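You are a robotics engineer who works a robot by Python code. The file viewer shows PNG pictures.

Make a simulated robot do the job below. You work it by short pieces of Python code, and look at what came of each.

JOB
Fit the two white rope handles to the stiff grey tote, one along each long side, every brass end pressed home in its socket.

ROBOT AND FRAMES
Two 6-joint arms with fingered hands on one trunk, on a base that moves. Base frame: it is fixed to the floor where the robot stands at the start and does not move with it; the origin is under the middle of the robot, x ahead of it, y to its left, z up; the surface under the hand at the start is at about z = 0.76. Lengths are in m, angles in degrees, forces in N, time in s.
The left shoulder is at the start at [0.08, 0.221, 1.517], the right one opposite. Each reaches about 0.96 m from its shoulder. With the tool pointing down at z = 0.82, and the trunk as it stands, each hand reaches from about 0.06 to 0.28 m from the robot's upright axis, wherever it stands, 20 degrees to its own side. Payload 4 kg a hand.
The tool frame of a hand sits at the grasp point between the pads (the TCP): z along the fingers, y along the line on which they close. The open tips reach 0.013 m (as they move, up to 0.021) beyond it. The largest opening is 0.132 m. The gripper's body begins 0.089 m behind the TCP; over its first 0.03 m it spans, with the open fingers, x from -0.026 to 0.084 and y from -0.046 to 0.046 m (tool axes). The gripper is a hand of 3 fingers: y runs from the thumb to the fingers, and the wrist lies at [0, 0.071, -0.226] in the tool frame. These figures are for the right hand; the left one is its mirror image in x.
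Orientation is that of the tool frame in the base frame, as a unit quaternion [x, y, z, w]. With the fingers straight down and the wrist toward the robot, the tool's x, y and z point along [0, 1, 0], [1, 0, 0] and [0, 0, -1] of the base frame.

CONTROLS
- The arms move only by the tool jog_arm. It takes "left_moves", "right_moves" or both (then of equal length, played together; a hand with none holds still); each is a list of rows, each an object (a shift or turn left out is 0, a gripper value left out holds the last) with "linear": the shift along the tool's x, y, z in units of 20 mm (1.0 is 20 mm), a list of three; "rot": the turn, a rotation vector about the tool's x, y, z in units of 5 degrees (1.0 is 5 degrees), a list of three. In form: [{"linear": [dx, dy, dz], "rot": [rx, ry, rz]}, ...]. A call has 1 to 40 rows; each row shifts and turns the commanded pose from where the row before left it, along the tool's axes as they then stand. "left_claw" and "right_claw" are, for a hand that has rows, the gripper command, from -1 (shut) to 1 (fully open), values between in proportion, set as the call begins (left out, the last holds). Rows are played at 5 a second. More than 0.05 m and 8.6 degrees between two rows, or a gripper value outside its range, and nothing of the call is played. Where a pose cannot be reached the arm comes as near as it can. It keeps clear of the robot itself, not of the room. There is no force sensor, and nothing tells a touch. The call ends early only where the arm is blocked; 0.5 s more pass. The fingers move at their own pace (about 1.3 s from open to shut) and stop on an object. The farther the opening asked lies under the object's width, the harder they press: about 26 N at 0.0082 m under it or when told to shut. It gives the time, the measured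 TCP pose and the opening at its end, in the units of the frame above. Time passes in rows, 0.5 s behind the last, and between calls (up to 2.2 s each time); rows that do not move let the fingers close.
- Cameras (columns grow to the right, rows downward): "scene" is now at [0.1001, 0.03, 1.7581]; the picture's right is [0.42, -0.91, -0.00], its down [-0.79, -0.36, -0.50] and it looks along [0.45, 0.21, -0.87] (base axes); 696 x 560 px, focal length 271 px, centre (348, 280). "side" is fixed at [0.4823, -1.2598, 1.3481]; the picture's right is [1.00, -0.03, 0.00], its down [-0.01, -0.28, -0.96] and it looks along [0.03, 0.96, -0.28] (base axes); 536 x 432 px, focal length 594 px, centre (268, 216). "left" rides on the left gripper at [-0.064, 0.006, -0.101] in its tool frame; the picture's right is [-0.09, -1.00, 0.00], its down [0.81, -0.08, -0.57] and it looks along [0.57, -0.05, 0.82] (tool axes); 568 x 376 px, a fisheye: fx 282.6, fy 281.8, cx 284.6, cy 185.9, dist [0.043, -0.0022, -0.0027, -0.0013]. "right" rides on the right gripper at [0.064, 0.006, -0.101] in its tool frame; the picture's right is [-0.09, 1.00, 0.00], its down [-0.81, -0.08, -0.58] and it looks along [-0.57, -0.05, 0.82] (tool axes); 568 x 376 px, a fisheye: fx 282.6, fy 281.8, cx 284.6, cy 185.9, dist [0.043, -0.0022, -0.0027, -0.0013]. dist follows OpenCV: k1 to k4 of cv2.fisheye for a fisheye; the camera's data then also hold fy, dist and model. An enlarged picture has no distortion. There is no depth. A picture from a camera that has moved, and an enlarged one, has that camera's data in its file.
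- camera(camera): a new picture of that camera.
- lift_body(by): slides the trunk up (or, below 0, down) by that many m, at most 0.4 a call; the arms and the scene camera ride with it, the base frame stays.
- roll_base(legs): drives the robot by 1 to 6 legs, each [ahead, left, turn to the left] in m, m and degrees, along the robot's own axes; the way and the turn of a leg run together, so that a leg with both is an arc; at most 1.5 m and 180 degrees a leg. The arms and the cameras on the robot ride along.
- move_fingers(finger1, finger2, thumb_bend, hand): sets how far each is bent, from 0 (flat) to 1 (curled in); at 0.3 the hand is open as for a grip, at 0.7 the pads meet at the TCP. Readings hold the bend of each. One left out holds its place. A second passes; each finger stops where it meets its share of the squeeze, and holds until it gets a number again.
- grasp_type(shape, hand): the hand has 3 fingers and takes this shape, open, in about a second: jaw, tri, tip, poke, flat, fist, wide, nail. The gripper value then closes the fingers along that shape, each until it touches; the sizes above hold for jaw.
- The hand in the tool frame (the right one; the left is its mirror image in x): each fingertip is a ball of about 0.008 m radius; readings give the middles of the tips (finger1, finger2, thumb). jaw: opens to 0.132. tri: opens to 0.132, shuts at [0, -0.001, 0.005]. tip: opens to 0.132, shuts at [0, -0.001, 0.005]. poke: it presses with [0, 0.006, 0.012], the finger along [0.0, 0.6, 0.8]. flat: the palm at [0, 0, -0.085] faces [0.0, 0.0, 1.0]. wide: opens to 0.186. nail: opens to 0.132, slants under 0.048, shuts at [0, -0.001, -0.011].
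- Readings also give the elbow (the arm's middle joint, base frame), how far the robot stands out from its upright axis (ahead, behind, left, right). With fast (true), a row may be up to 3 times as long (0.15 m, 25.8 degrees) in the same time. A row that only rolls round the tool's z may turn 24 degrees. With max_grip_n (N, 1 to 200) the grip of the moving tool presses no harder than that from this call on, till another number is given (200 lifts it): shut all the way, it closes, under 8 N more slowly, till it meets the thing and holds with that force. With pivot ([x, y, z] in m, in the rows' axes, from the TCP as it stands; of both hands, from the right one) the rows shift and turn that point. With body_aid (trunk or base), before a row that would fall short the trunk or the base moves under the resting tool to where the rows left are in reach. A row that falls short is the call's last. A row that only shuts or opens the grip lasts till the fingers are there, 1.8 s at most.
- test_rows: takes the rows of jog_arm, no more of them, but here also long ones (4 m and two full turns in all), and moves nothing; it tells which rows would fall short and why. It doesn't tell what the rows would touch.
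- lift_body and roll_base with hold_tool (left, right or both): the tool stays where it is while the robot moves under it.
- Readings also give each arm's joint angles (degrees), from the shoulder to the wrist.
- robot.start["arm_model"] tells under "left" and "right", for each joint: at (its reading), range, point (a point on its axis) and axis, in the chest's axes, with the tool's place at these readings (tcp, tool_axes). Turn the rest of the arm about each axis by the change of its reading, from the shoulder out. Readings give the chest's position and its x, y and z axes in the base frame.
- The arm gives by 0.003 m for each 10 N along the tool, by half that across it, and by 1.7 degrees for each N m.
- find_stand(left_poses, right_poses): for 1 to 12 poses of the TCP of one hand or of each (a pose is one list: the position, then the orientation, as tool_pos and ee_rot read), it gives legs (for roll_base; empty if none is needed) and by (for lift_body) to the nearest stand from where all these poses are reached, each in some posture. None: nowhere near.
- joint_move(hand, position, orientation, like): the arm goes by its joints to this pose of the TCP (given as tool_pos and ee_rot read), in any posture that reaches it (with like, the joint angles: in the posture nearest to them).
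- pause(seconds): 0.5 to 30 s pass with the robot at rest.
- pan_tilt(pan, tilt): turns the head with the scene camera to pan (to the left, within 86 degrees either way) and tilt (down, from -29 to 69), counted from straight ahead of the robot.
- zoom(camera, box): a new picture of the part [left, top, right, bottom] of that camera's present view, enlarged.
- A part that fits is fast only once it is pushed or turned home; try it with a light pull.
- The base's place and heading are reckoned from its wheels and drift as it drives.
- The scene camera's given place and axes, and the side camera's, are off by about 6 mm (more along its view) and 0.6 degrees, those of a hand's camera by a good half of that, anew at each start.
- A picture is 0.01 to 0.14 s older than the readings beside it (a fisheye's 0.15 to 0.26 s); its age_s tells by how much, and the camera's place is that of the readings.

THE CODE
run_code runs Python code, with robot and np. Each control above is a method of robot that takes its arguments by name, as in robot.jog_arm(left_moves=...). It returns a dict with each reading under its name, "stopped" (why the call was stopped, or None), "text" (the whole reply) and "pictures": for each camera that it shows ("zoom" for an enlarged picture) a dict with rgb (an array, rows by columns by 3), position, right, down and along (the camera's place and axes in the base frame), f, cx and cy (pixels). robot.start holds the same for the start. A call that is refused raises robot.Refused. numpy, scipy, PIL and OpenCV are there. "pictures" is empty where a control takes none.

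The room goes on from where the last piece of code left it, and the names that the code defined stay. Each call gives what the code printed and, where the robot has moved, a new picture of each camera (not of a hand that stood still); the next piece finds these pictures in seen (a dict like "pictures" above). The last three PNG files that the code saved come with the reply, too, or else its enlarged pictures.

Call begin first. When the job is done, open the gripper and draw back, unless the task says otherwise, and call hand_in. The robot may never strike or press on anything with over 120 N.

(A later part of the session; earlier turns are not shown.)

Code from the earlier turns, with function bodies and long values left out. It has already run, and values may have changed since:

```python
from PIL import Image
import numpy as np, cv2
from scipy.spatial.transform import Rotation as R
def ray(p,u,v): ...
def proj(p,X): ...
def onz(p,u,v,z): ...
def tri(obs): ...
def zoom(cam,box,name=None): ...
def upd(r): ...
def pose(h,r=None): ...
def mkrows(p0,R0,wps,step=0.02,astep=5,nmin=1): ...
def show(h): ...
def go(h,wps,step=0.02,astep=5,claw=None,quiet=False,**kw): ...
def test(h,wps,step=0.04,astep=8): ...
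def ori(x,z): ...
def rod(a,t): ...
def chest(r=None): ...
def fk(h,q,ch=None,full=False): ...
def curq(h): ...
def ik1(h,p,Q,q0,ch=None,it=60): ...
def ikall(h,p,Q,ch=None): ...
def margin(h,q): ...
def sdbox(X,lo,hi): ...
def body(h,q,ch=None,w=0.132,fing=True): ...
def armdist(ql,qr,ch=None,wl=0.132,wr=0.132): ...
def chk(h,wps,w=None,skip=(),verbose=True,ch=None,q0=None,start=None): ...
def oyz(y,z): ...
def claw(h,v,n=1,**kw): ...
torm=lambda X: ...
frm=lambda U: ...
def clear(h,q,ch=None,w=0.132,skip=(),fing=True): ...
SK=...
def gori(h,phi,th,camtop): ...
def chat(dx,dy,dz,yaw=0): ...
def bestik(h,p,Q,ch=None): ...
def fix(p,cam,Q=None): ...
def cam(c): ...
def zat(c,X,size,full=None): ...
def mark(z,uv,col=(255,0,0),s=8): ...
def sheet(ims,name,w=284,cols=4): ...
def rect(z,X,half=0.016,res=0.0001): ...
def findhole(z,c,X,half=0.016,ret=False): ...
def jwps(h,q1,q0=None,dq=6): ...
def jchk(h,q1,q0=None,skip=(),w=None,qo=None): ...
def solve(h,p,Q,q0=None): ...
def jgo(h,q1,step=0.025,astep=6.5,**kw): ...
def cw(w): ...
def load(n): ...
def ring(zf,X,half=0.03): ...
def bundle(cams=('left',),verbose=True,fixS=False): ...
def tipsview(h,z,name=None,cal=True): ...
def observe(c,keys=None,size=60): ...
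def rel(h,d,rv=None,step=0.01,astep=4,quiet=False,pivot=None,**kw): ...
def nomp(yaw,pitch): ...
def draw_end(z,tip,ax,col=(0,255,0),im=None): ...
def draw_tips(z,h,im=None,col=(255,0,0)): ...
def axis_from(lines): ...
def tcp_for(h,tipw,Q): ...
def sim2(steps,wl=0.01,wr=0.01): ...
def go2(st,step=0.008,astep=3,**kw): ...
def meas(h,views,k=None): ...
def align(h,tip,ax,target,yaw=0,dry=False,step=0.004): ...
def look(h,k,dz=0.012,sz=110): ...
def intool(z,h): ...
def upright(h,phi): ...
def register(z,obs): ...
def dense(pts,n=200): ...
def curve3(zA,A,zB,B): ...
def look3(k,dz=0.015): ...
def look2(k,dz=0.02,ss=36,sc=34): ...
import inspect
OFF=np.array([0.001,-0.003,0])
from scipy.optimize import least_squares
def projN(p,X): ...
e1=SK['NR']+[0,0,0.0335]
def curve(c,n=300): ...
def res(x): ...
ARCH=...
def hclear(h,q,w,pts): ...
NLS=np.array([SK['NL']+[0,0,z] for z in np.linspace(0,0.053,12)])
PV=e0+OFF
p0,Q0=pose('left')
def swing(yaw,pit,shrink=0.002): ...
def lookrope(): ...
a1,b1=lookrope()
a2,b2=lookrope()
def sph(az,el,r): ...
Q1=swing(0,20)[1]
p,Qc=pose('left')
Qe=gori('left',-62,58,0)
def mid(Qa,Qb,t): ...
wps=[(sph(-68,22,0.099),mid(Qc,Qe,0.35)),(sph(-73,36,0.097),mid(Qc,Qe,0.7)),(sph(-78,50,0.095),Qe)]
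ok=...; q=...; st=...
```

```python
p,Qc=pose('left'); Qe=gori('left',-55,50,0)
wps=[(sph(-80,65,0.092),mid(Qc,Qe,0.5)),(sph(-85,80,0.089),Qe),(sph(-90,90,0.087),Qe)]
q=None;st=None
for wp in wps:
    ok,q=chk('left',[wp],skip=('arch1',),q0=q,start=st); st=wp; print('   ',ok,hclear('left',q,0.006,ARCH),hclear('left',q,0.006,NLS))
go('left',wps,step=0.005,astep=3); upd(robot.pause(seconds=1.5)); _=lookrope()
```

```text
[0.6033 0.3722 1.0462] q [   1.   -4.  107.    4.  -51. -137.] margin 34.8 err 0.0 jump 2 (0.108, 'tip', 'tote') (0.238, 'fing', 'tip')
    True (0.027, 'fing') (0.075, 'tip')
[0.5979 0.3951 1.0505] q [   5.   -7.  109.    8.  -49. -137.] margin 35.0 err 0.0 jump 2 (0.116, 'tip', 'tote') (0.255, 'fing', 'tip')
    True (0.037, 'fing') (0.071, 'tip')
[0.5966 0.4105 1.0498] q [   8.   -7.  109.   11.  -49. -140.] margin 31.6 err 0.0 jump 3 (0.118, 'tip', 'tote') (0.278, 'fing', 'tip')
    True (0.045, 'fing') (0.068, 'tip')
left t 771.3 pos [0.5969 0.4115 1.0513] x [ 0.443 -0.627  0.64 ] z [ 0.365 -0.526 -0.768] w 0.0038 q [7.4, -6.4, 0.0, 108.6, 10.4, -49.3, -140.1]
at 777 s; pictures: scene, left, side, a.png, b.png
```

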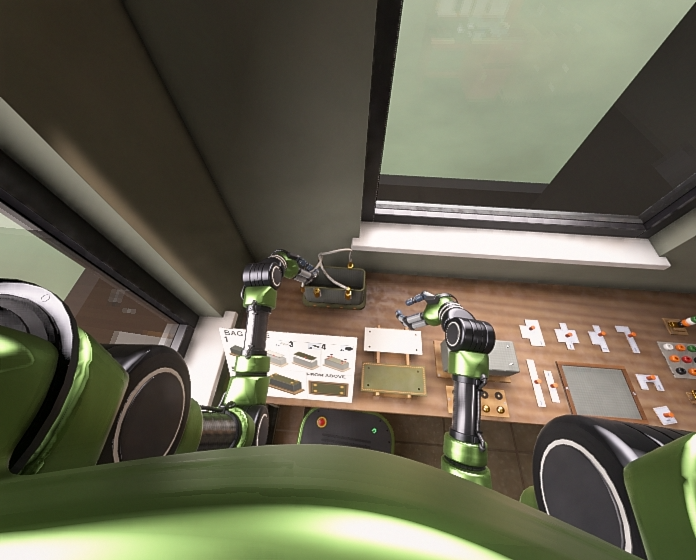

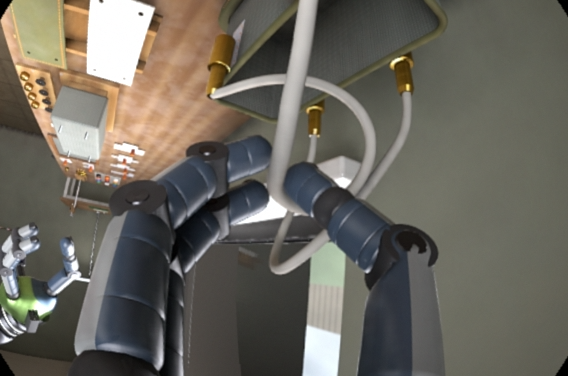

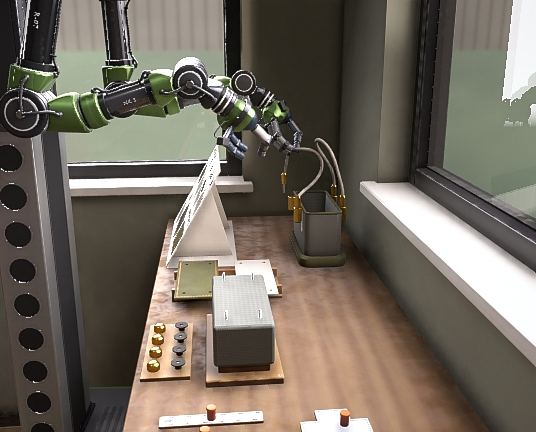

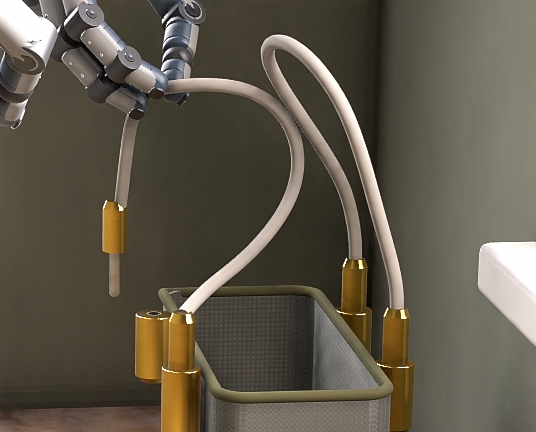

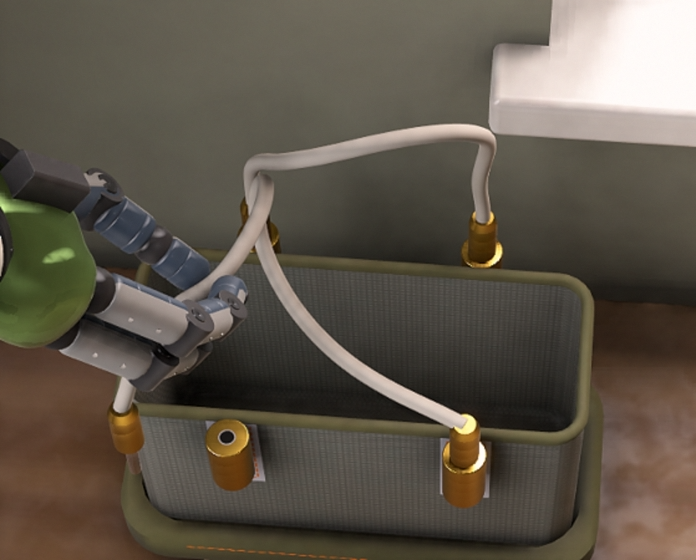

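```python
p,Qc=pose('left'); Qe=gori('left',-72,70,0)
wps=[(np.array([0.575,0.405,1.09]),mid(Qc,Qe,0.4)),(np.array([0.555,0.38,1.125]),Qe),(np.array([0.545,0.355,1.14]),Qe)]
q=None;st=None;allok=True
for wp in wps:
    ok,q=chk('left',[wp],skip=('arch1',),q0=q,start=st); st=wp; allok&=ok; print('   ',ok,hclear('left',q,0.006,ARCH),np.linalg.norm(wp[0]-e1))
def lookrope(X=(0.62,0.36,1.03),s1=130,s2=100):
    a=fix(zat('side',np.array(X),s1),'side'); b=fix(zat('scene',np.array(X),s2),'scene')
    Image.fromarray(a['rgb']).save('a.png'); Image.fromarray(b['rgb']).save('b.png'); return a,b
if allok: go('left',wps,step=0.006,astep=3); _=lookrope()
```

```text
[0.575 0.405 1.09 ] q [   5.   -5.  117.    8.  -63. -146.] margin 26.2 err 0.0 jump 5 (0.133, 'tip', 'tote') (0.264, 'fing', 'tip')
    True (0.063, 'tip') 0.1870946268152218
[0.555 0.38  1.125] q [  -2.   -1.  122.    1.  -78. -152.] margin 19.8 err 0.0 jump 4 (0.157, 'elbow', 'lwall') (0.239, 'tip', 'tip')
    True (0.091, 'tip') 0.20751674607935716
[0.545 0.355 1.14 ] q [  -6.   -1.  125.   -2.  -81. -149.] margin 21.7 err 0.0 jump 2 (0.162, 'elbow', 'lwall') (0.214, 'tip', 'tip')
    True (0.108, 'tip') 0.21463710290642388
left t 783.3 pos [0.5461 0.3535 1.1395] x [ 0.294 -0.891  0.347] z [ 0.109 -0.329 -0.938] w 0.0047 q [-6.7, -1.0, 0.0, 125.2, -2.0, -80.2, -147.8]
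at 787 s; pictures: scene, left, side, a.png, b.png
```

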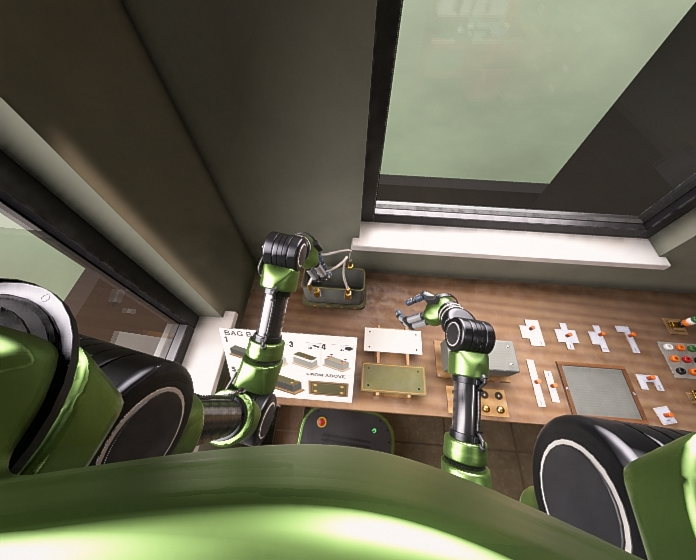

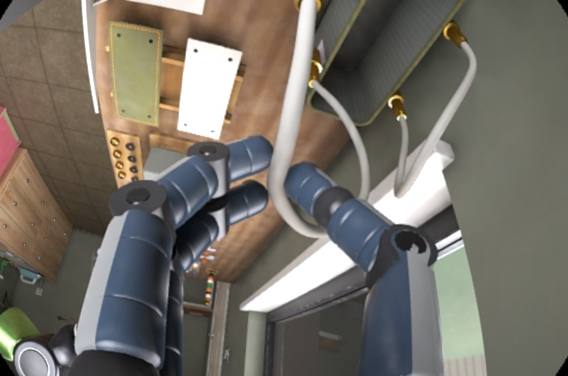

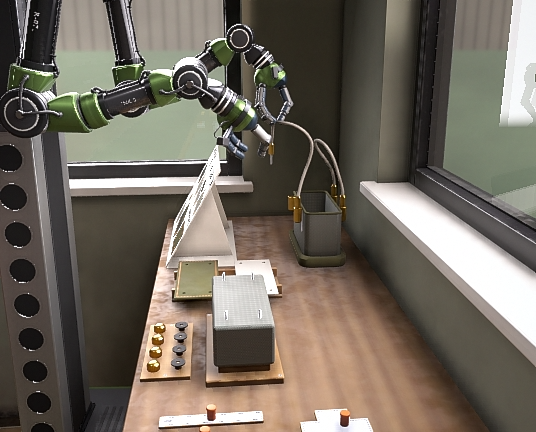

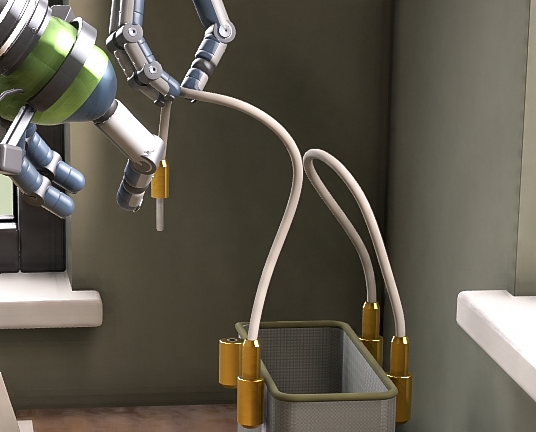

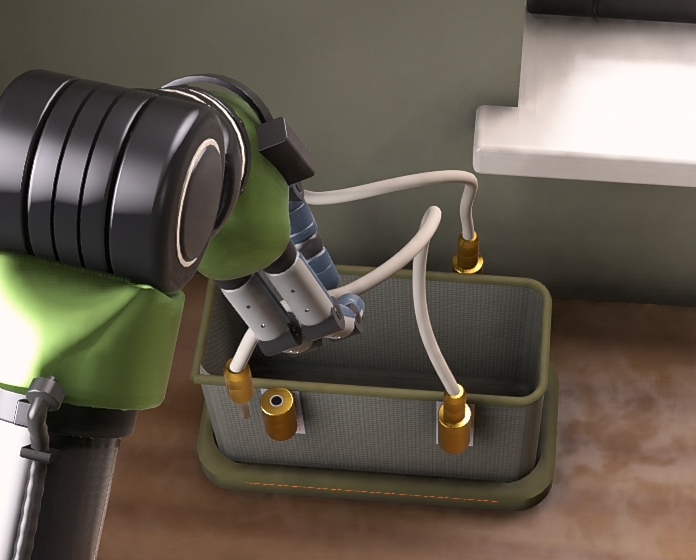

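```python
A,B=lookrope()
Cc=fix(zoom('right',[150,60,400,376]),'right'); Image.fromarray(Cc['rgb']).save('c.png')
print({k:v for k,v in Cc.items() if k!='rgb'})
```

```text
{'position': array([0.4214, 0.0022, 1.1396]), 'right': array([-0.8695,  0.4893,  0.0666]), 'down': array([0.1823, 0.1925, 0.9642]), 'along': array([ 0.459 ,  0.8506, -0.2566]), 'f': 417.4, 'cx': 304.1, 'cy': 213.3, 'age_s': 0.226}
at 794 s; pictures: a.png, b.png, c.png
```

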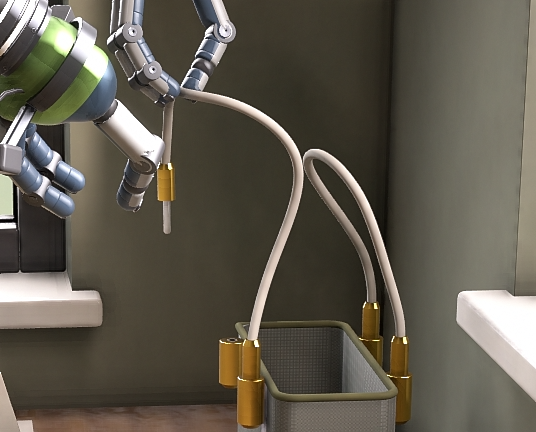

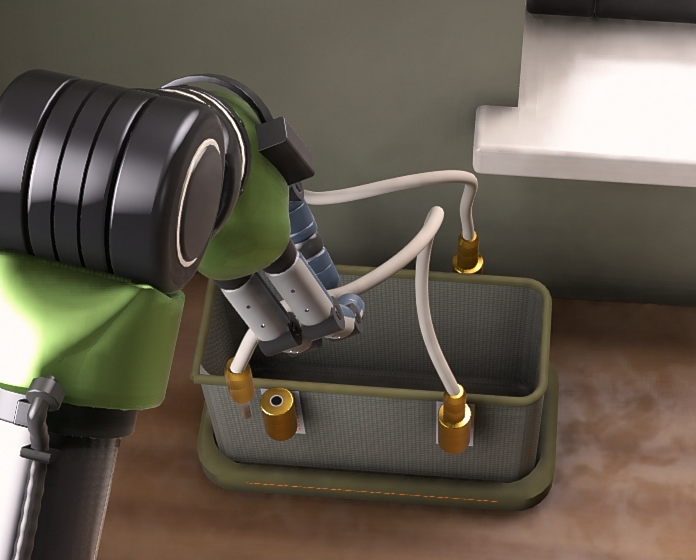

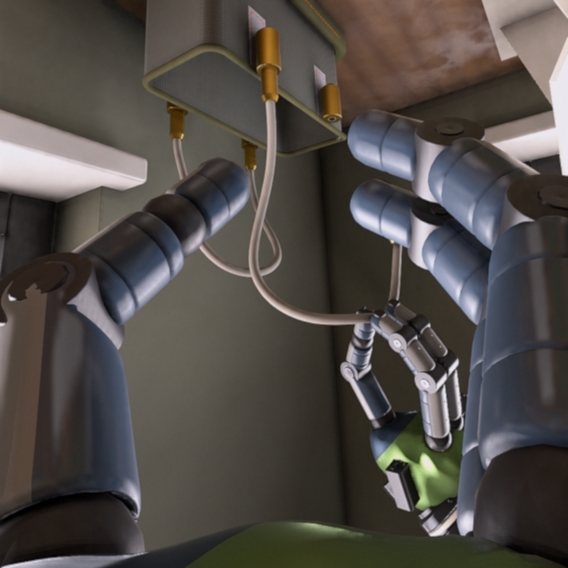

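```python
tA=[(250,338),(257,310),(267,275),(280,240),(292,205),(298,175),(293,150),(278,128),(255,112),(225,101),(190,93)]
tB=[(455,392),(441,368),(430,335),(423,295),(422,260),(427,232),(437,212),(431,230),(412,253),(382,276),(340,293)]
tC=[(271,101),(272,130),(269,170),(262,208),(254,245),(255,275),(272,300),(298,315),(330,320),(365,317)]
def rod(r0,t0,m0,n0,w,L,N=100):
    h=L/N; r=np.array(r0,float); t=np.array(t0,float)/np.linalg.norm(t0); m=np.array(m0,float); X=[r.copy()]; M=[m.copy()]
    for i in range(N):
        n=n0+np.array([0,0,w*(i+0.5)*h])
        tm=t+0.5*h*np.cross(m,t); tm/=np.linalg.norm(tm); mm=m-0.5*h*np.cross(t,n)
        r=r+h*tm; t=t+h*np.cross(mm,tm); t/=np.linalg.norm(t); m=m-h*np.cross(tm,n); X.append(r.copy()); M.append(m.copy())
    return np.array(X),np.array(M),t
def segd(uv,t):
    a=uv[:-1][None]; d=(uv[1:]-uv[:-1])[None]; v=t[:,None]-a
    s=np.clip((v*d).sum(2)/((d*d).sum(2)+1e-9),0,1); return np.linalg.norm(v-s[...,None]*d,axis=2).min(1)
pl,Ql=pose('left'); pin=pl+Ql.apply([0,0,0.003])-OFF
def resr(x,W):
    X,M,te=rod(e1,[x[0],x[1],1],x[2:5]*10,x[5:8]*100,W,x[8]); out=[]
    for p,t,w,o in ((A,tA,1,x[9:11]),(B,tB,0.7,x[11:13]),(Cc,tC,1,x[13:15])):
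        out+=list(w*segd(projN(p,X)+o,np.array(t,float)))
    out+=list((X[-1]-pin)*400)+list(x[9:15]*0.3)
    return np.array(out)
rng=np.random.default_rng(0)
for W in (0,1500):
    best=None
    for k in range(8):
        x0=np.r_[0.15,0.2,rng.normal(0,0.5,3),rng.normal(0,0.5,2),-1.5-W*0.002,0.29,np.zeros(6)]
        s=least_squares(resr,x0,args=(W,),max_nfev=60)
        if best is None or s.cost<best.cost: best=s
    x=best.x; t0=np.array([x[0],x[1],1]); t0/=np.linalg.norm(t0); m0=x[2:5]*10
    print(W,'cost',round(best.cost,1),'t0',t0.round(2),'m0',m0.round(1),'twist/m',round(m0@t0,1),'n0',(x[5:8]*100).round(),'L',round(x[8],3),x[9:].round(1))
    X,M,te=rod(e1,t0,m0,x[5:8]*100,W,x[8]); print(X[::10].round(3),te.round(2))
```

```text
0 cost 14.9 t0 [0.11 0.27 0.96] m0 [ -7.9  -0.2 -19.9] twist/m -19.9 n0 [ 78. 101.  54.] L 0.299 [-3.7  2.8 -2.2  6.6 -0.4 -2.7]
[[0.605 0.292 0.944]
 [0.611 0.302 0.971]
 [0.621 0.311 0.998]
 [0.632 0.317 1.025]
 [0.641 0.316 1.053]
 [0.642 0.31  1.082]
 [0.631 0.303 1.109]
 [0.609 0.302 1.128]
 [0.582 0.311 1.138]
 [0.56  0.33  1.14 ]
 [0.545 0.356 1.138]] [-0.33  0.94 -0.04]
1500 cost 22.4 t0 [0.1  0.12 0.99] m0 [-13.2   1.1 -19.7] twist/m -20.7 n0 [  44.  110. -208.] L 0.299 [-3.4  3.1 -3.2  6.9 -0.4 -2.9]
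[[0.605 0.292 0.944]
 [0.61  0.3   0.972]
 [0.62  0.31  0.998]
 [0.632 0.316 1.025]
 [0.642 0.316 1.053]
 [0.642 0.31  1.082]
 [0.631 0.304 1.109]
 [0.609 0.302 1.128]
 [0.582 0.31  1.139]
 [0.559 0.329 1.14 ]
 [0.547 0.356 1.136]] [-0.21  0.95 -0.23]
at 794 s; pictures: none, as the robot has not moved
```

```python
q=curq('left'); pp,Rt,pts,axs=fk('left',q,None,True); a7=np.array(axs[-1]); print(a7,pts[-1],pp)
p0,Q0=pose('left')
sgn=1 if a7[2]>0 else -1
print('range',[ (j['at'],j['range']) for j in robot.start['arm_model']['left']['joints']] if 'joints' in robot.start['arm_model']['left'] else robot.start['arm_model']['left'])
for name,axu in (('a7',sgn*a7),('half',sgn*a7+np.array([0,0,1.]))):
    axu=axu/np.linalg.norm(axu); qq=None; st=None; print(name,axu)
    for al in range(30,331,30):
        Qk=R.from_rotvec(np.radians(al)*axu)*Q0
        ok,qq=chk('left',[(p0,Qk)],skip=('arch1',),q0=qq,start=st,verbose=False); st=(p0,Qk)
        print(al,ok,qq.round(0),round(margin('left',qq)),'x',Qk.apply([1,0,0]).round(2),'z',Qk.apply([0,0,1]).round(2),clear('left',qq,None,0.005,('arch1',)),armdist(qq,curq('right'),None,0.005,0.03))
```

```text
Traceback (most recent call last):
  File "code148", line 2, in <module>
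    q=curq('left'); pp,Rt,pts,axs=fk('left',q,None,True); a7=np.array(axs[-1]); print(a7,pts[-1],pp)
                                  ~~^^^^^^^^^^^^^^^^^^^^
  File "code4", line 17, in fk
    Ri=rod(m['ax'][i],np.radians(q[i]-m['at'][i])); t=t+Rm@(m['pt'][i]-Ri@m['pt'][i]); Rm=Rm@Ri
TypeError: rod() missing 4 required positional arguments: 'm0', 'n0', 'w', and 'L'
at 794 s; pictures: none, as the robot has not moved
```

```python
import types,dis
elrod=rod
def rod(a,ang): 
    a=np.asarray(a,float); return R.from_rotvec(a/np.linalg.norm(a)*ang).as_matrix()
def gl(co):
    s=set(i.argval for i in dis.get_instructions(co) if i.opname=='LOAD_GLOBAL')
    for c in co.co_consts:
        if isinstance(c,types.CodeType): s|=gl(c)
    return s
import builtins
for n,fn in list(globals().items()):
    if isinstance(fn,types.FunctionType) and fn.__globals__ is globals():
        g=[k for k in gl(fn.__code__) if not hasattr(builtins,k) and not isinstance(globals().get(k),(types.FunctionType,types.ModuleType))]
        g=[k for k in g if k not in('R','robot','S')]
        if g: print(n,fn.__code__.co_filename,g)
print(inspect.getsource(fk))
```

```text
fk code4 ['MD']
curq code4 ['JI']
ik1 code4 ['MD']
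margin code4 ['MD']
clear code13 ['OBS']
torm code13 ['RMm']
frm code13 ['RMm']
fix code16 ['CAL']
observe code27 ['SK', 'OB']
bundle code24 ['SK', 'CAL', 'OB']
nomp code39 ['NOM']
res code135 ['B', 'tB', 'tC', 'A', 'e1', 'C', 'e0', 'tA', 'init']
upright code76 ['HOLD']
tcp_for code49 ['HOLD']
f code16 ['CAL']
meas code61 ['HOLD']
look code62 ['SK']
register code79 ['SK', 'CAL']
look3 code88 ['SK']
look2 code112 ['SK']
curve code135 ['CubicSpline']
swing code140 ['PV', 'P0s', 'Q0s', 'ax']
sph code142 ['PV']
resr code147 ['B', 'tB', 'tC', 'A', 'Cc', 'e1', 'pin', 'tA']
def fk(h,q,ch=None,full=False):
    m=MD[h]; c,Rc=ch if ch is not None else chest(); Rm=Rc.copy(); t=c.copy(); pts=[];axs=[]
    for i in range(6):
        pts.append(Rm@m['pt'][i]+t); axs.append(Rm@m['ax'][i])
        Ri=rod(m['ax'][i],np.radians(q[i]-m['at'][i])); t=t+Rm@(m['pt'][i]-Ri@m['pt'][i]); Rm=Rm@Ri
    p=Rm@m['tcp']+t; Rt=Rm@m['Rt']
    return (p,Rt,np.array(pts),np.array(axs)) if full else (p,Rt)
at 794 s; pictures: none, as the robot has not moved
```

```python
q=curq('left'); pp,Rt,pts,axs=fk('left',q,None,True); a7=np.array(axs[-1]); print(a7,pts[-1],pp,pose('left')[0])
p0,Q0=pose('left')
sgn=1 if a7[2]>0 else -1
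for name,axu in (('a7',sgn*a7),('half',sgn*a7+np.array([0,0,1.]))):
    axu=axu/np.linalg.norm(axu); qq=None; st=None; print(name,axu)
    for al in range(30,331,30):
        Qk=R.from_rotvec(np.radians(al)*axu)*Q0
        ok,qq=chk('left',[(p0,Qk)],skip=('arch1',),q0=qq,start=st,verbose=False); st=(p0,Qk)
        print(al,ok,qq.round(0),round(margin('left',qq)),'x',Qk.apply([1,0,0]).round(2),'z',Qk.apply([0,0,1]).round(2),clear('left',qq,None,0.005,('arch1',)),armdist(qq,curq('right'),None,0.005,0.03))
```

```text
[-0.6954  0.0479  0.7171] [0.4984 0.4011 1.3034] [0.542  0.3528 1.1421] [0.5461 0.3535 1.1395]
a7 [-0.6954  0.0479  0.7171]
30 True [  -1.   -6.  126.    3.  -76. -123.] 21 x [ 0.58 -0.55  0.6 ] z [ 0.26 -0.58 -0.77] (0.157, 'elbow', 'lwall') (0.216, 'tip', 'tip')
60 True [  2. -13. 127.   5. -70. -96.] 20 x [ 0.71 -0.05  0.7 ] z [ 0.49 -0.68 -0.55] (0.117, 'cam', 'sign') (0.215, 'tip', 'tip')
90 True [  0. -20. 127.   3. -63. -65.] 20 x [0.65 0.45 0.61] z [ 0.72 -0.61 -0.32] (0.093, 'cam', 'sign') (0.213, 'tip', 'tip')
120 True [ -8. -24. 126.  -3. -58. -26.] 21 x [0.42 0.84 0.35] z [ 0.91 -0.39 -0.16] (0.092, 'cam', 'sign') (0.186, 'cam', 'tip')
150 True [-20. -25. 125. -13. -58.  19.] 22 x [0.07 1.   0.  ] z [ 0.99 -0.07 -0.1 ] (0.084, 'palm', 'sign') (0.147, 'cam', 'tip')
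180 True [-30. -20. 123. -20. -63.  58.] 24 x [-0.3   0.89 -0.34] z [ 0.95  0.26 -0.16] (0.091, 'palm', 'sign') (0.132, 'cam', 'fing')
210 True [-34. -14. 122. -22. -70.  90.] 25 x [-0.58  0.55 -0.6 ] z [ 0.8   0.5  -0.32] (0.118, 'palm', 'sign') (0.131, 'palm', 'tip')
240 True [-33.  -7. 122. -20. -75. 117.] 25 x [-0.72  0.05 -0.7 ] z [ 0.58  0.61 -0.55] (0.152, 'elbow', 'lwall') (0.131, 'wrist', 'wrist')
270 True [-28.  -2. 122. -17. -79. 141.] 25 x [-0.66 -0.45 -0.6 ] z [ 0.34  0.54 -0.77] (0.169, 'fing', 'sign') (0.151, 'wrist', 'wrist')
300 True [-22.   1. 123. -12. -82. 165.] 7 x [-0.42 -0.84 -0.35] z [ 0.15  0.31 -0.94] (0.169, 'fore', 'sign') (0.193, 'wrist', 'wrist')
330 False [-14.   2. 124.  -7. -83. 172.] 0 x [-0.07 -1.   -0.  ] z [ 0.07 -0.   -1.  ] (0.168, 'fore', 'sign') (0.24, 'fing', 'tip')
half [-0.3752  0.0258  0.9266]
30 True [  -9.   -4.  127.  -14.  -83. -117.] 20 x [ 0.66 -0.57  0.49] z [ 0.28 -0.41 -0.87] (0.16, 'elbow', 'lwall') (0.214, 'fing', 'tip')
60 True [-12.  -6. 128. -23. -91. -85.] 19 x [ 0.83 -0.09  0.54] z [ 0.47 -0.39 -0.79] (0.148, 'cam', 'sign') (0.21, 'fing', 'tip')
90 True [ -17.   -6.  128.  -27. -104.  -54.] 11 x [0.76 0.41 0.5 ] z [ 0.63 -0.27 -0.73] (0.142, 'cam', 'sign') (0.206, 'fing', 'tip')
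120 False [ -20.   -3.  126.  -24. -115.  -22.] 0 x [0.47 0.8  0.37] z [ 0.71 -0.09 -0.7 ] (0.151, 'cam', 'sign') (0.169, 'cam', 'fing')
150 False [ -22.    0.  124.  -14. -115.   12.] 0 x [0.03 0.98 0.19] z [ 0.69  0.12 -0.72] (0.167, 'palm', 'sign') (0.151, 'cam', 'fing')
180 False [ -21.    4.  121.   -0. -115.   47.] 0 x [-0.43  0.9   0.  ] z [ 0.58  0.28 -0.76] (0.166, 'elbow', 'sign') (0.172, 'cam', 'fing')
210 False [ -18.    7.  119.   11. -115.   78.] 0 x [-0.8   0.58 -0.14] z [ 0.41  0.37 -0.84] (0.156, 'elbow', 'sign') (0.168, 'palm', 'tip')
240 False [ -15.    9.  118.   18. -111.  106.] 4 x [-0.98  0.1  -0.19] z [ 0.22  0.35 -0.91] (0.151, 'elbow', 'sign') (0.179, 'palm', 'tip')
270 True [ -12.    8.  118.   19. -101.  131.] 14 x [-0.9  -0.4  -0.15] z [ 0.06  0.23 -0.97] (0.15, 'elbow', 'sign') (0.203, 'palm', 'tip')
300 True [ -9.   6. 120.  16. -92. 156.] 16 x [-0.61 -0.79 -0.02] z [-0.02  0.04 -1.  ] (0.155, 'elbow', 'sign') (0.221, 'tip', 'tip')
330 False [ -7.   3. 122.   9. -84. 172.] 0 x [-0.17 -0.97  0.16] z [ 0.   -0.16 -0.99] (0.165, 'fore', 'sign') (0.233, 'tip', 'tip')
at 794 s; pictures: none, as the robot has not moved
```

```python
pr,Qr=pose('right')
wr=[(pr+[-0.09,-0.07,0.03],Qr)]
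okr,_=chk('right',wr)
def rollpose(al):
    k=0.25+0.75*(0.5-0.5*np.cos(np.radians(2*(al-150)*90/150)))**1.0   # share of the vertical in the axis
    axu=sgn*a7+np.array([0,0,1.])*k; axu/=np.linalg.norm(axu)
    return R.from_rotvec(np.radians(al)*axu)*Q0
qq=None; st=None; RP={}; allok=True
for al in range(15,301,15):
    Qk=rollpose(al); RP[al]=Qk
    ok,qq=chk('left',[(p0,Qk)],skip=('arch1',),q0=qq,start=st,verbose=False); st=(p0,Qk); allok&=ok
    if al%30==0: print(al,ok,qq.round(0),round(margin('left',qq)),'x',Qk.apply([1,0,0]).round(2),'z',Qk.apply([0,0,1]).round(2),clear('left',qq,None,0.005,('arch1',)))
print(allok,okr)
if allok and okr:
    go('right',wr,step=0.02)
    claw('left',-1,n=3,max_grip_n=4)
    go('left',[(p0,RP[al]) for al in range(15,121,15)],step=0.01,astep=4)
    _=lookrope((0.58,0.36,1.05))
```

```text
[0.3885 0.0359 1.1287] q [  25.  -34.  142.   33.  -65. -168.] margin 4.1 err 0.0 jump 6 (0.142, 'tip', 'sign') (0.226, 'tip', 'tip')
30 True [  -8.   -4.  127.  -13.  -82. -117.] 20 x [ 0.66 -0.57  0.49] z [ 0.28 -0.42 -0.86] (0.159, 'elbow', 'lwall')
60 True [-10.  -8. 129. -20. -88. -85.] 18 x [ 0.82 -0.08  0.57] z [ 0.48 -0.44 -0.76] (0.143, 'cam', 'sign')
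90 True [-12. -12. 130. -18. -90. -53.] 17 x [0.72 0.43 0.54] z [ 0.69 -0.4  -0.61] (0.126, 'cam', 'sign')
120 True [-15. -16. 130. -14. -87. -19.] 17 x [0.43 0.83 0.36] z [ 0.86 -0.26 -0.44] (0.121, 'cam', 'sign')
150 True [-21. -17. 129. -12. -86.  17.] 18 x [0.03 1.   0.07] z [ 0.93 -0.01 -0.36] (0.109, 'palm', 'sign')
180 True [-25. -11. 127.  -9. -94.  49.] 20 x [-0.39  0.9  -0.2 ] z [ 0.84  0.26 -0.48] (0.123, 'palm', 'sign')
210 True [ -23.   -1.  124.    1. -105.   78.] 10 x [-0.76  0.57 -0.31] z [ 0.59  0.41 -0.7 ] (0.159, 'palm', 'sign')
240 True [ -18.    6.  120.   12. -106.  105.] 9 x [-0.96  0.09 -0.28] z [ 0.3   0.39 -0.87] (0.16, 'elbow', 'sign')
270 True [ -12.    8.  119.   18. -100.  131.] 15 x [-0.9  -0.4  -0.17] z [ 0.08  0.24 -0.97] (0.152, 'elbow', 'sign')
300 True [ -9.   6. 120.  16. -92. 156.] 16 x [-0.61 -0.79 -0.02] z [-0.02  0.04 -1.  ] (0.155, 'elbow', 'sign')
True True
right t 798.2 pos [0.4112 0.0536 1.1216] x [-0.322 -0.696 -0.642] z [ 0.271  0.581 -0.767] w 0.0312 q [16.9, -31.3, 0.0, 139.0, 27.3, -60.4, -160.3]
left w 0.0 bend [0.7, 0.7, 0.69] tips [[-0.0126, 0.0077, 0.0065], [0.0115, 0.0059, 0.0068], [0.0001, -0.0137, 0.0051]]
left t 807.3 pos [0.5438 0.3538 1.1399] x [0.43  0.826 0.364] z [ 0.862 -0.254 -0.44 ] w 0.0 q [-15.7, -16.6, 0.0, 129.8, -14.9, -86.7, -18.4]
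at 808 s; pictures: scene, right, left, side, a.png, b.png
```

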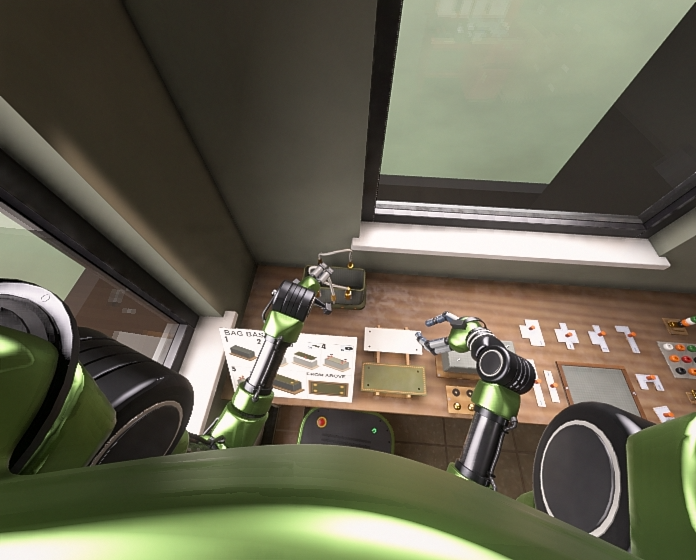

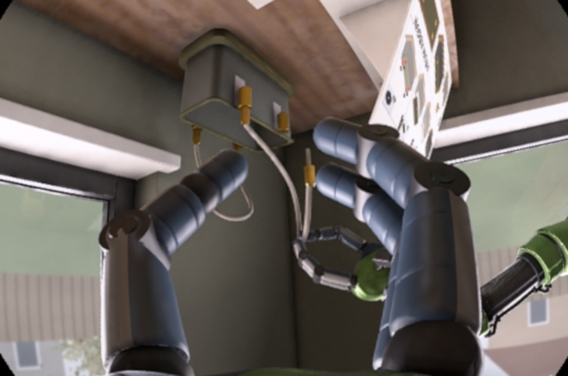

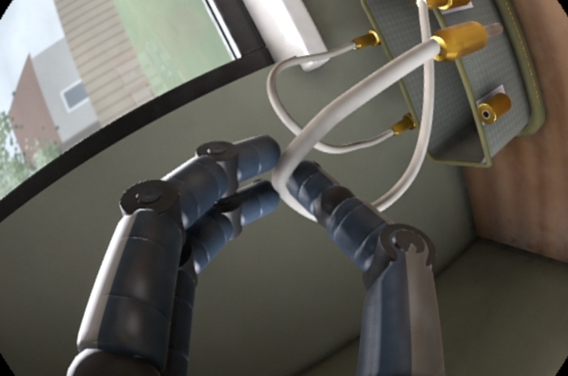

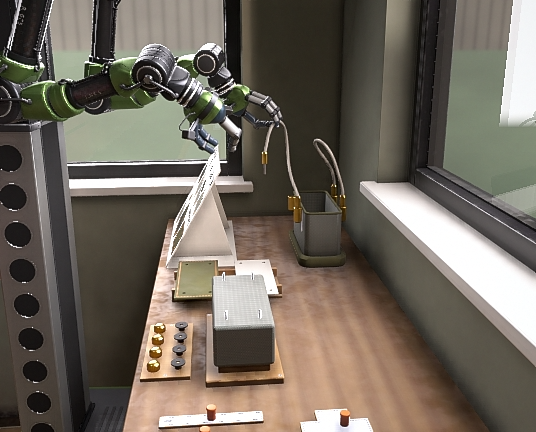

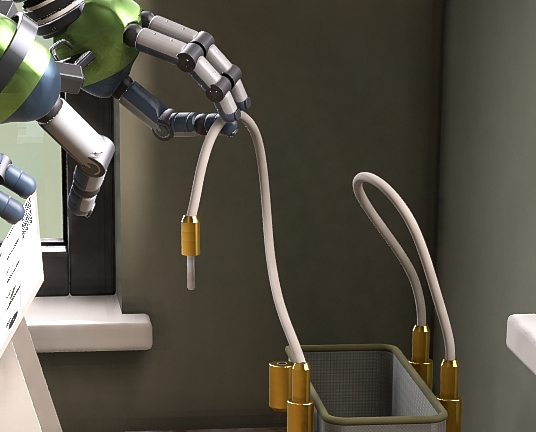

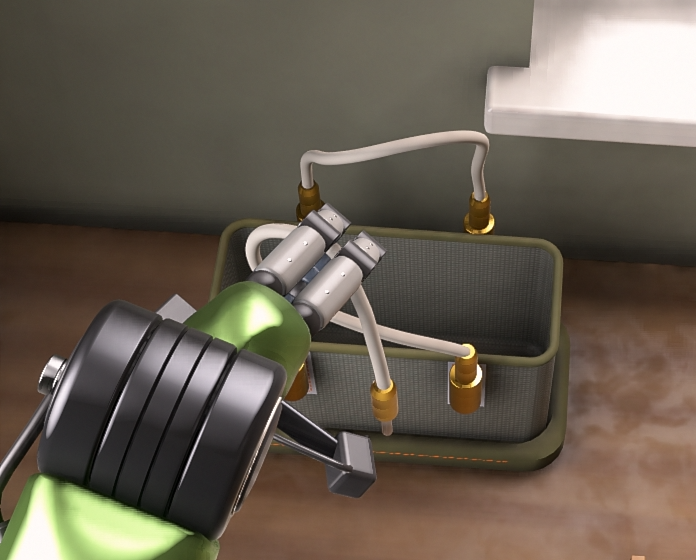

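```python
go('left',[(p0,RP[al]) for al in range(135,211,15)],step=0.01,astep=4)
a1,b1=lookrope((0.58,0.36,1.05))
go('left',[(p0,RP[al]) for al in range(225,301,15)],step=0.01,astep=4)
A,B=lookrope((0.58,0.36,1.05))
sheet([a1['rgb'],b1['rgb']],'s',600,2)
```

```text
left t 813.3 pos [0.5453 0.3529 1.1392] x [-0.761  0.571 -0.308] z [ 0.591  0.414 -0.692] w 0.0 q [-23.2, -1.0, 0.0, 123.4, 1.1, -104.1, 77.4]
left t 820.5 pos [0.5471 0.3549 1.1387] x [-0.606 -0.795 -0.02 ] z [-0.017  0.039 -0.999] w 0.0 q [-8.6, 6.3, 0.0, 119.5, 16.2, -90.9, 156.4]
at 822 s; pictures: scene, left, side, a.png, b.png, s.png
```

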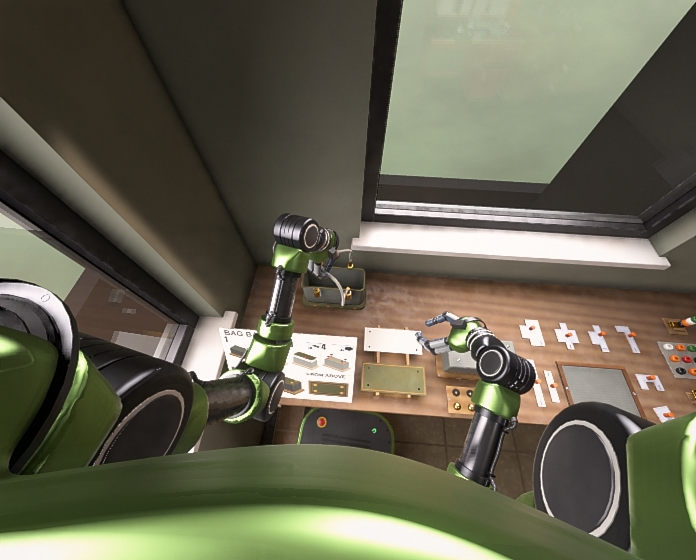

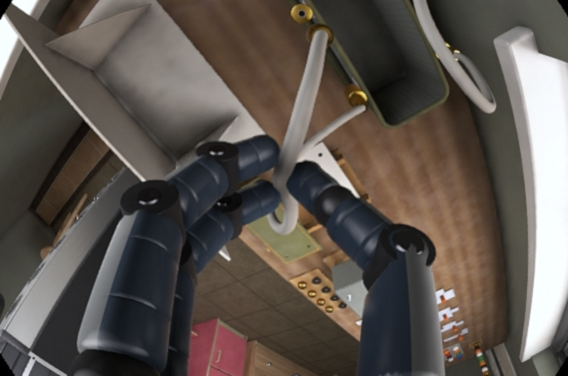

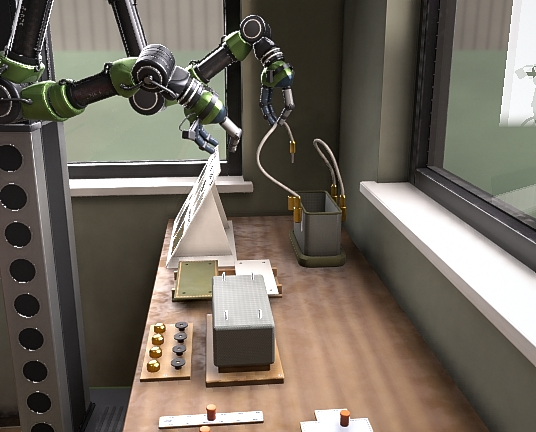

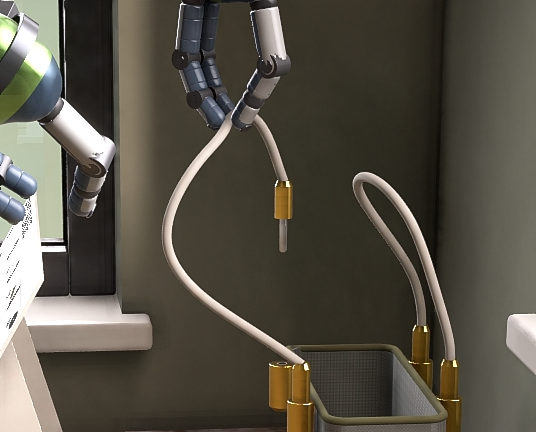

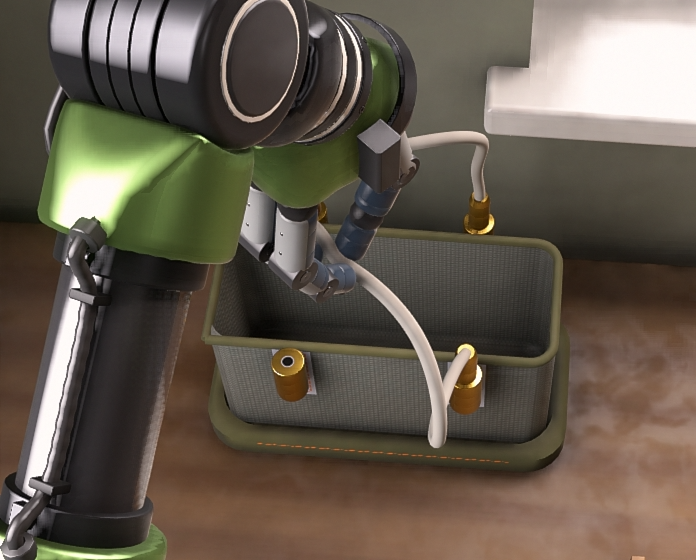

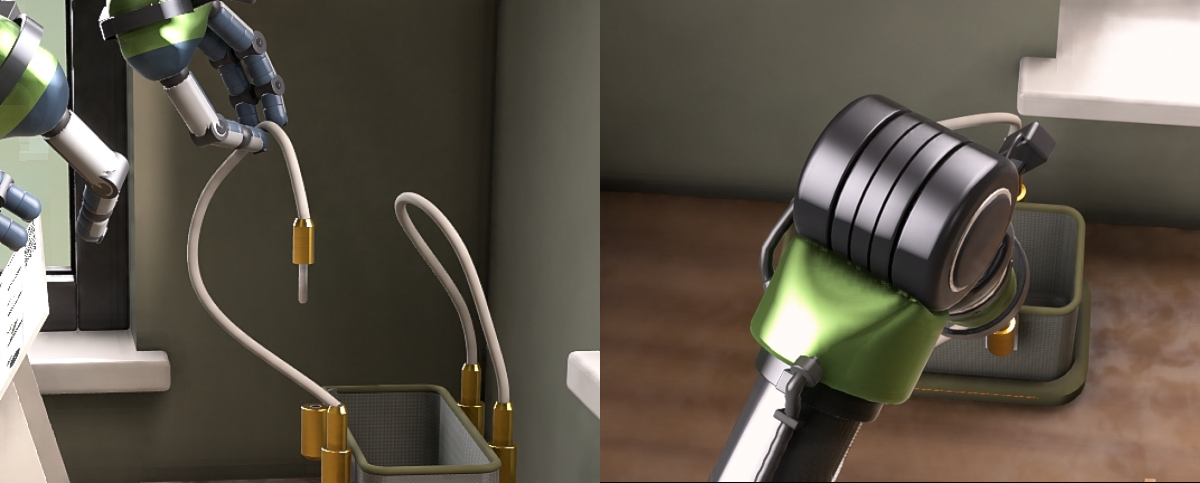

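```python
p,Q=pose('left')
wps=[(p+[0.008,0.0,-0.075],Q)]
ok,q=chk('left',wps,skip=('arch1',)); print(ok,hclear('left',q,0.005,ARCH))
if ok:
    go('left',wps,step=0.004)
    upd(robot.pause(seconds=6))
    X=SK['NL']+[0,0,0.035]
    a=fix(zat('side',X,50),'side'); c=fix(zat('left',X,110),'left'); b=fix(zat('scene',X,36),'scene')
    for n,im in (('a',a),('b',b),('c',c)): Image.fromarray(im['rgb']).save(n+'.png')
```

```text
[0.5551 0.3549 1.0637] q [ -8.   3. 110.  17. -79. 153.] margin 16.6 err 0.0 jump 3 (0.14, 'fore', 'sign') (0.277, 'palm', 'tip')
True (0.078, 'fing')
left t 825.9 pos [0.5564 0.3542 1.0642] x [-0.606 -0.795 -0.02 ] z [-0.017  0.039 -0.999] w 0.0 q [-8.4, 3.0, 0.0, 110.1, 16.6, -78.8, 152.6]
at 832 s; pictures: scene, left, side, a.png, b.png, c.png
```

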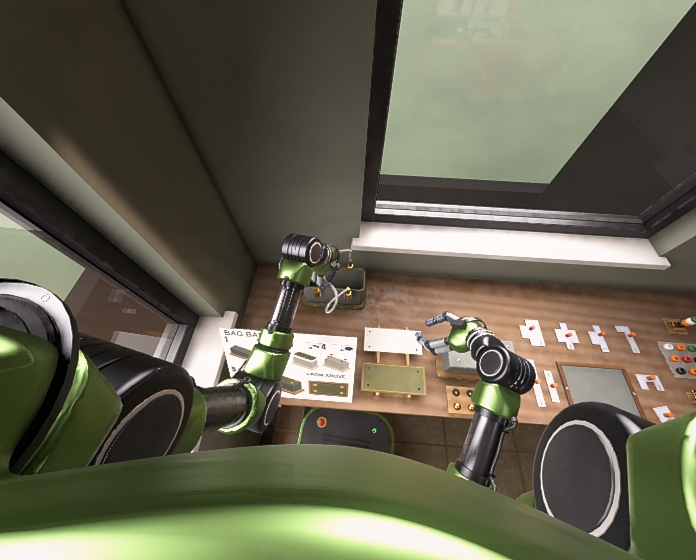

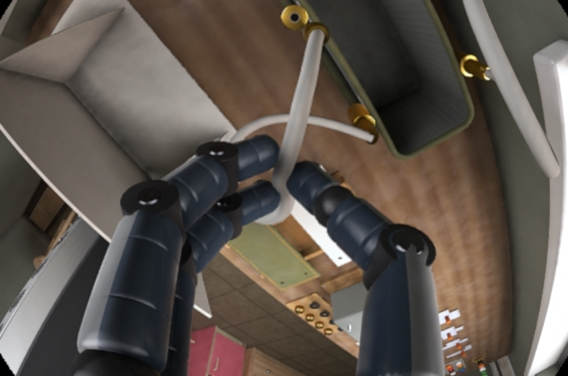

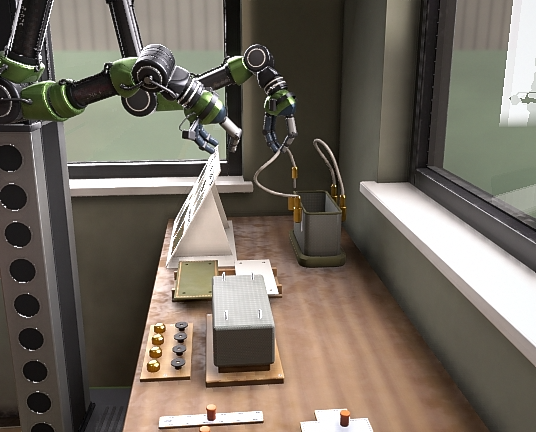

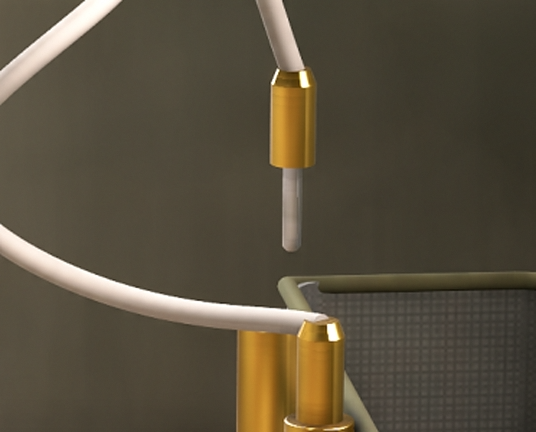

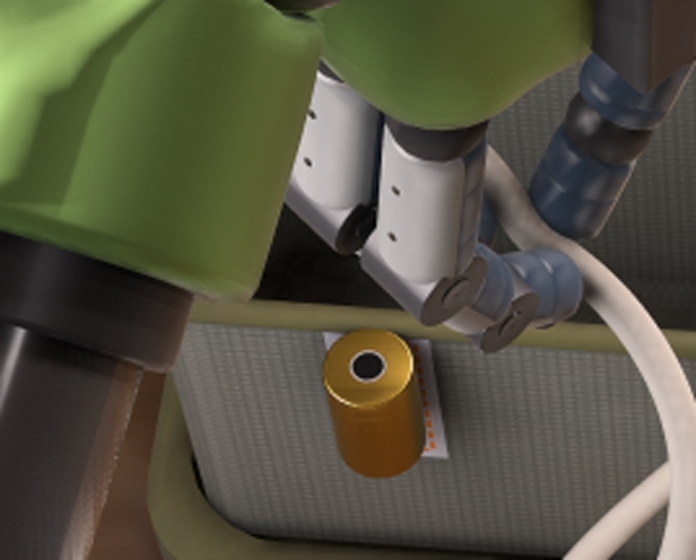

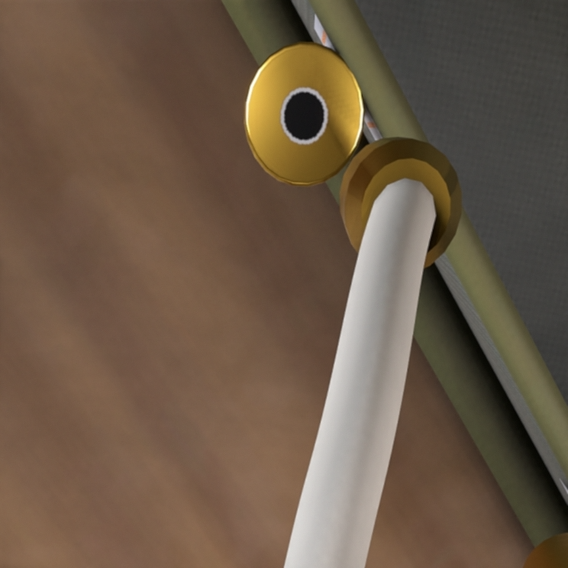

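```python
sh,e=tri([(a,294,85),(c,401,203)]); print('shoulder',sh,e)
hole=onz(c,305,116,SK['NL'][2]); print('hole left cam',hole,'SK',SK['NL'],'scene',onz(b,368,366,SK['NL'][2]),'side proj',proj(a,SK['NL']),c['position'])
o,d=ray(a,291.5,250); tip=o+d*(sh[1]-o[1])/d[1]; print('tip',tip)
print(hole-sh)
```

```text
shoulder [0.6025 0.3958 0.9956] [0.0011, 0.0011]
hole left cam [0.5978 0.4105 0.9103] SK [0.5956 0.4135 0.9103] scene [0.5934 0.4116 0.9103] side proj [270.348  320.4069] [0.5977 0.4096 1.1673]
tip [0.6012 0.3958 0.9392]
[-0.0046  0.0147 -0.0853]
at 832 s; pictures: none, as the robot has not moved
```

```python
print(onz(c,401,203,0.9956))
rel('left',[-0.0068,0.0148,0],step=0.002)
rel('left',[0,0,-0.019],step=0.002)
upd(robot.pause(seconds=6))
def lookNL():
    X=SK['NL']+[0,0,0.028]
    a=fix(zat('side',X,40),'side'); c=fix(zat('left',X,70),'left'); b=fix(zat('scene',X,30),'scene')
    for n,im in (('a',a),('b',b),('c',c)): Image.fromarray(im['rgb']).save(n+'.png')
    return a,b,c
a,b,c=lookNL()
print(proj(a,SK['NL']),proj(b,SK['NL']),proj(c,hole),c['position'])
```

```text
[0.6036 0.3957 0.9956]
left t 834.5 pos [0.5493 0.3682 1.0649] x [-0.604 -0.797 -0.02 ] z [-0.016  0.037 -0.999] w 0.0 q [-6.4, 1.9, 0.0, 111.4, 17.8, -79.5, 150.8]
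left t 837.4 pos [0.55   0.3704 1.0447] x [-0.604 -0.796 -0.022] z [-0.015  0.039 -0.999] w 0.0 q [-6.2, 1.1, 0.0, 108.9, 18.1, -76.4, 149.7]
[270.9819 314.0862] [363.2289 343.1396] [293.8262 270.3093] [0.5906 0.426  1.1484]
at 844 s; pictures: scene, left, side, a.png, b.png, c.png
```

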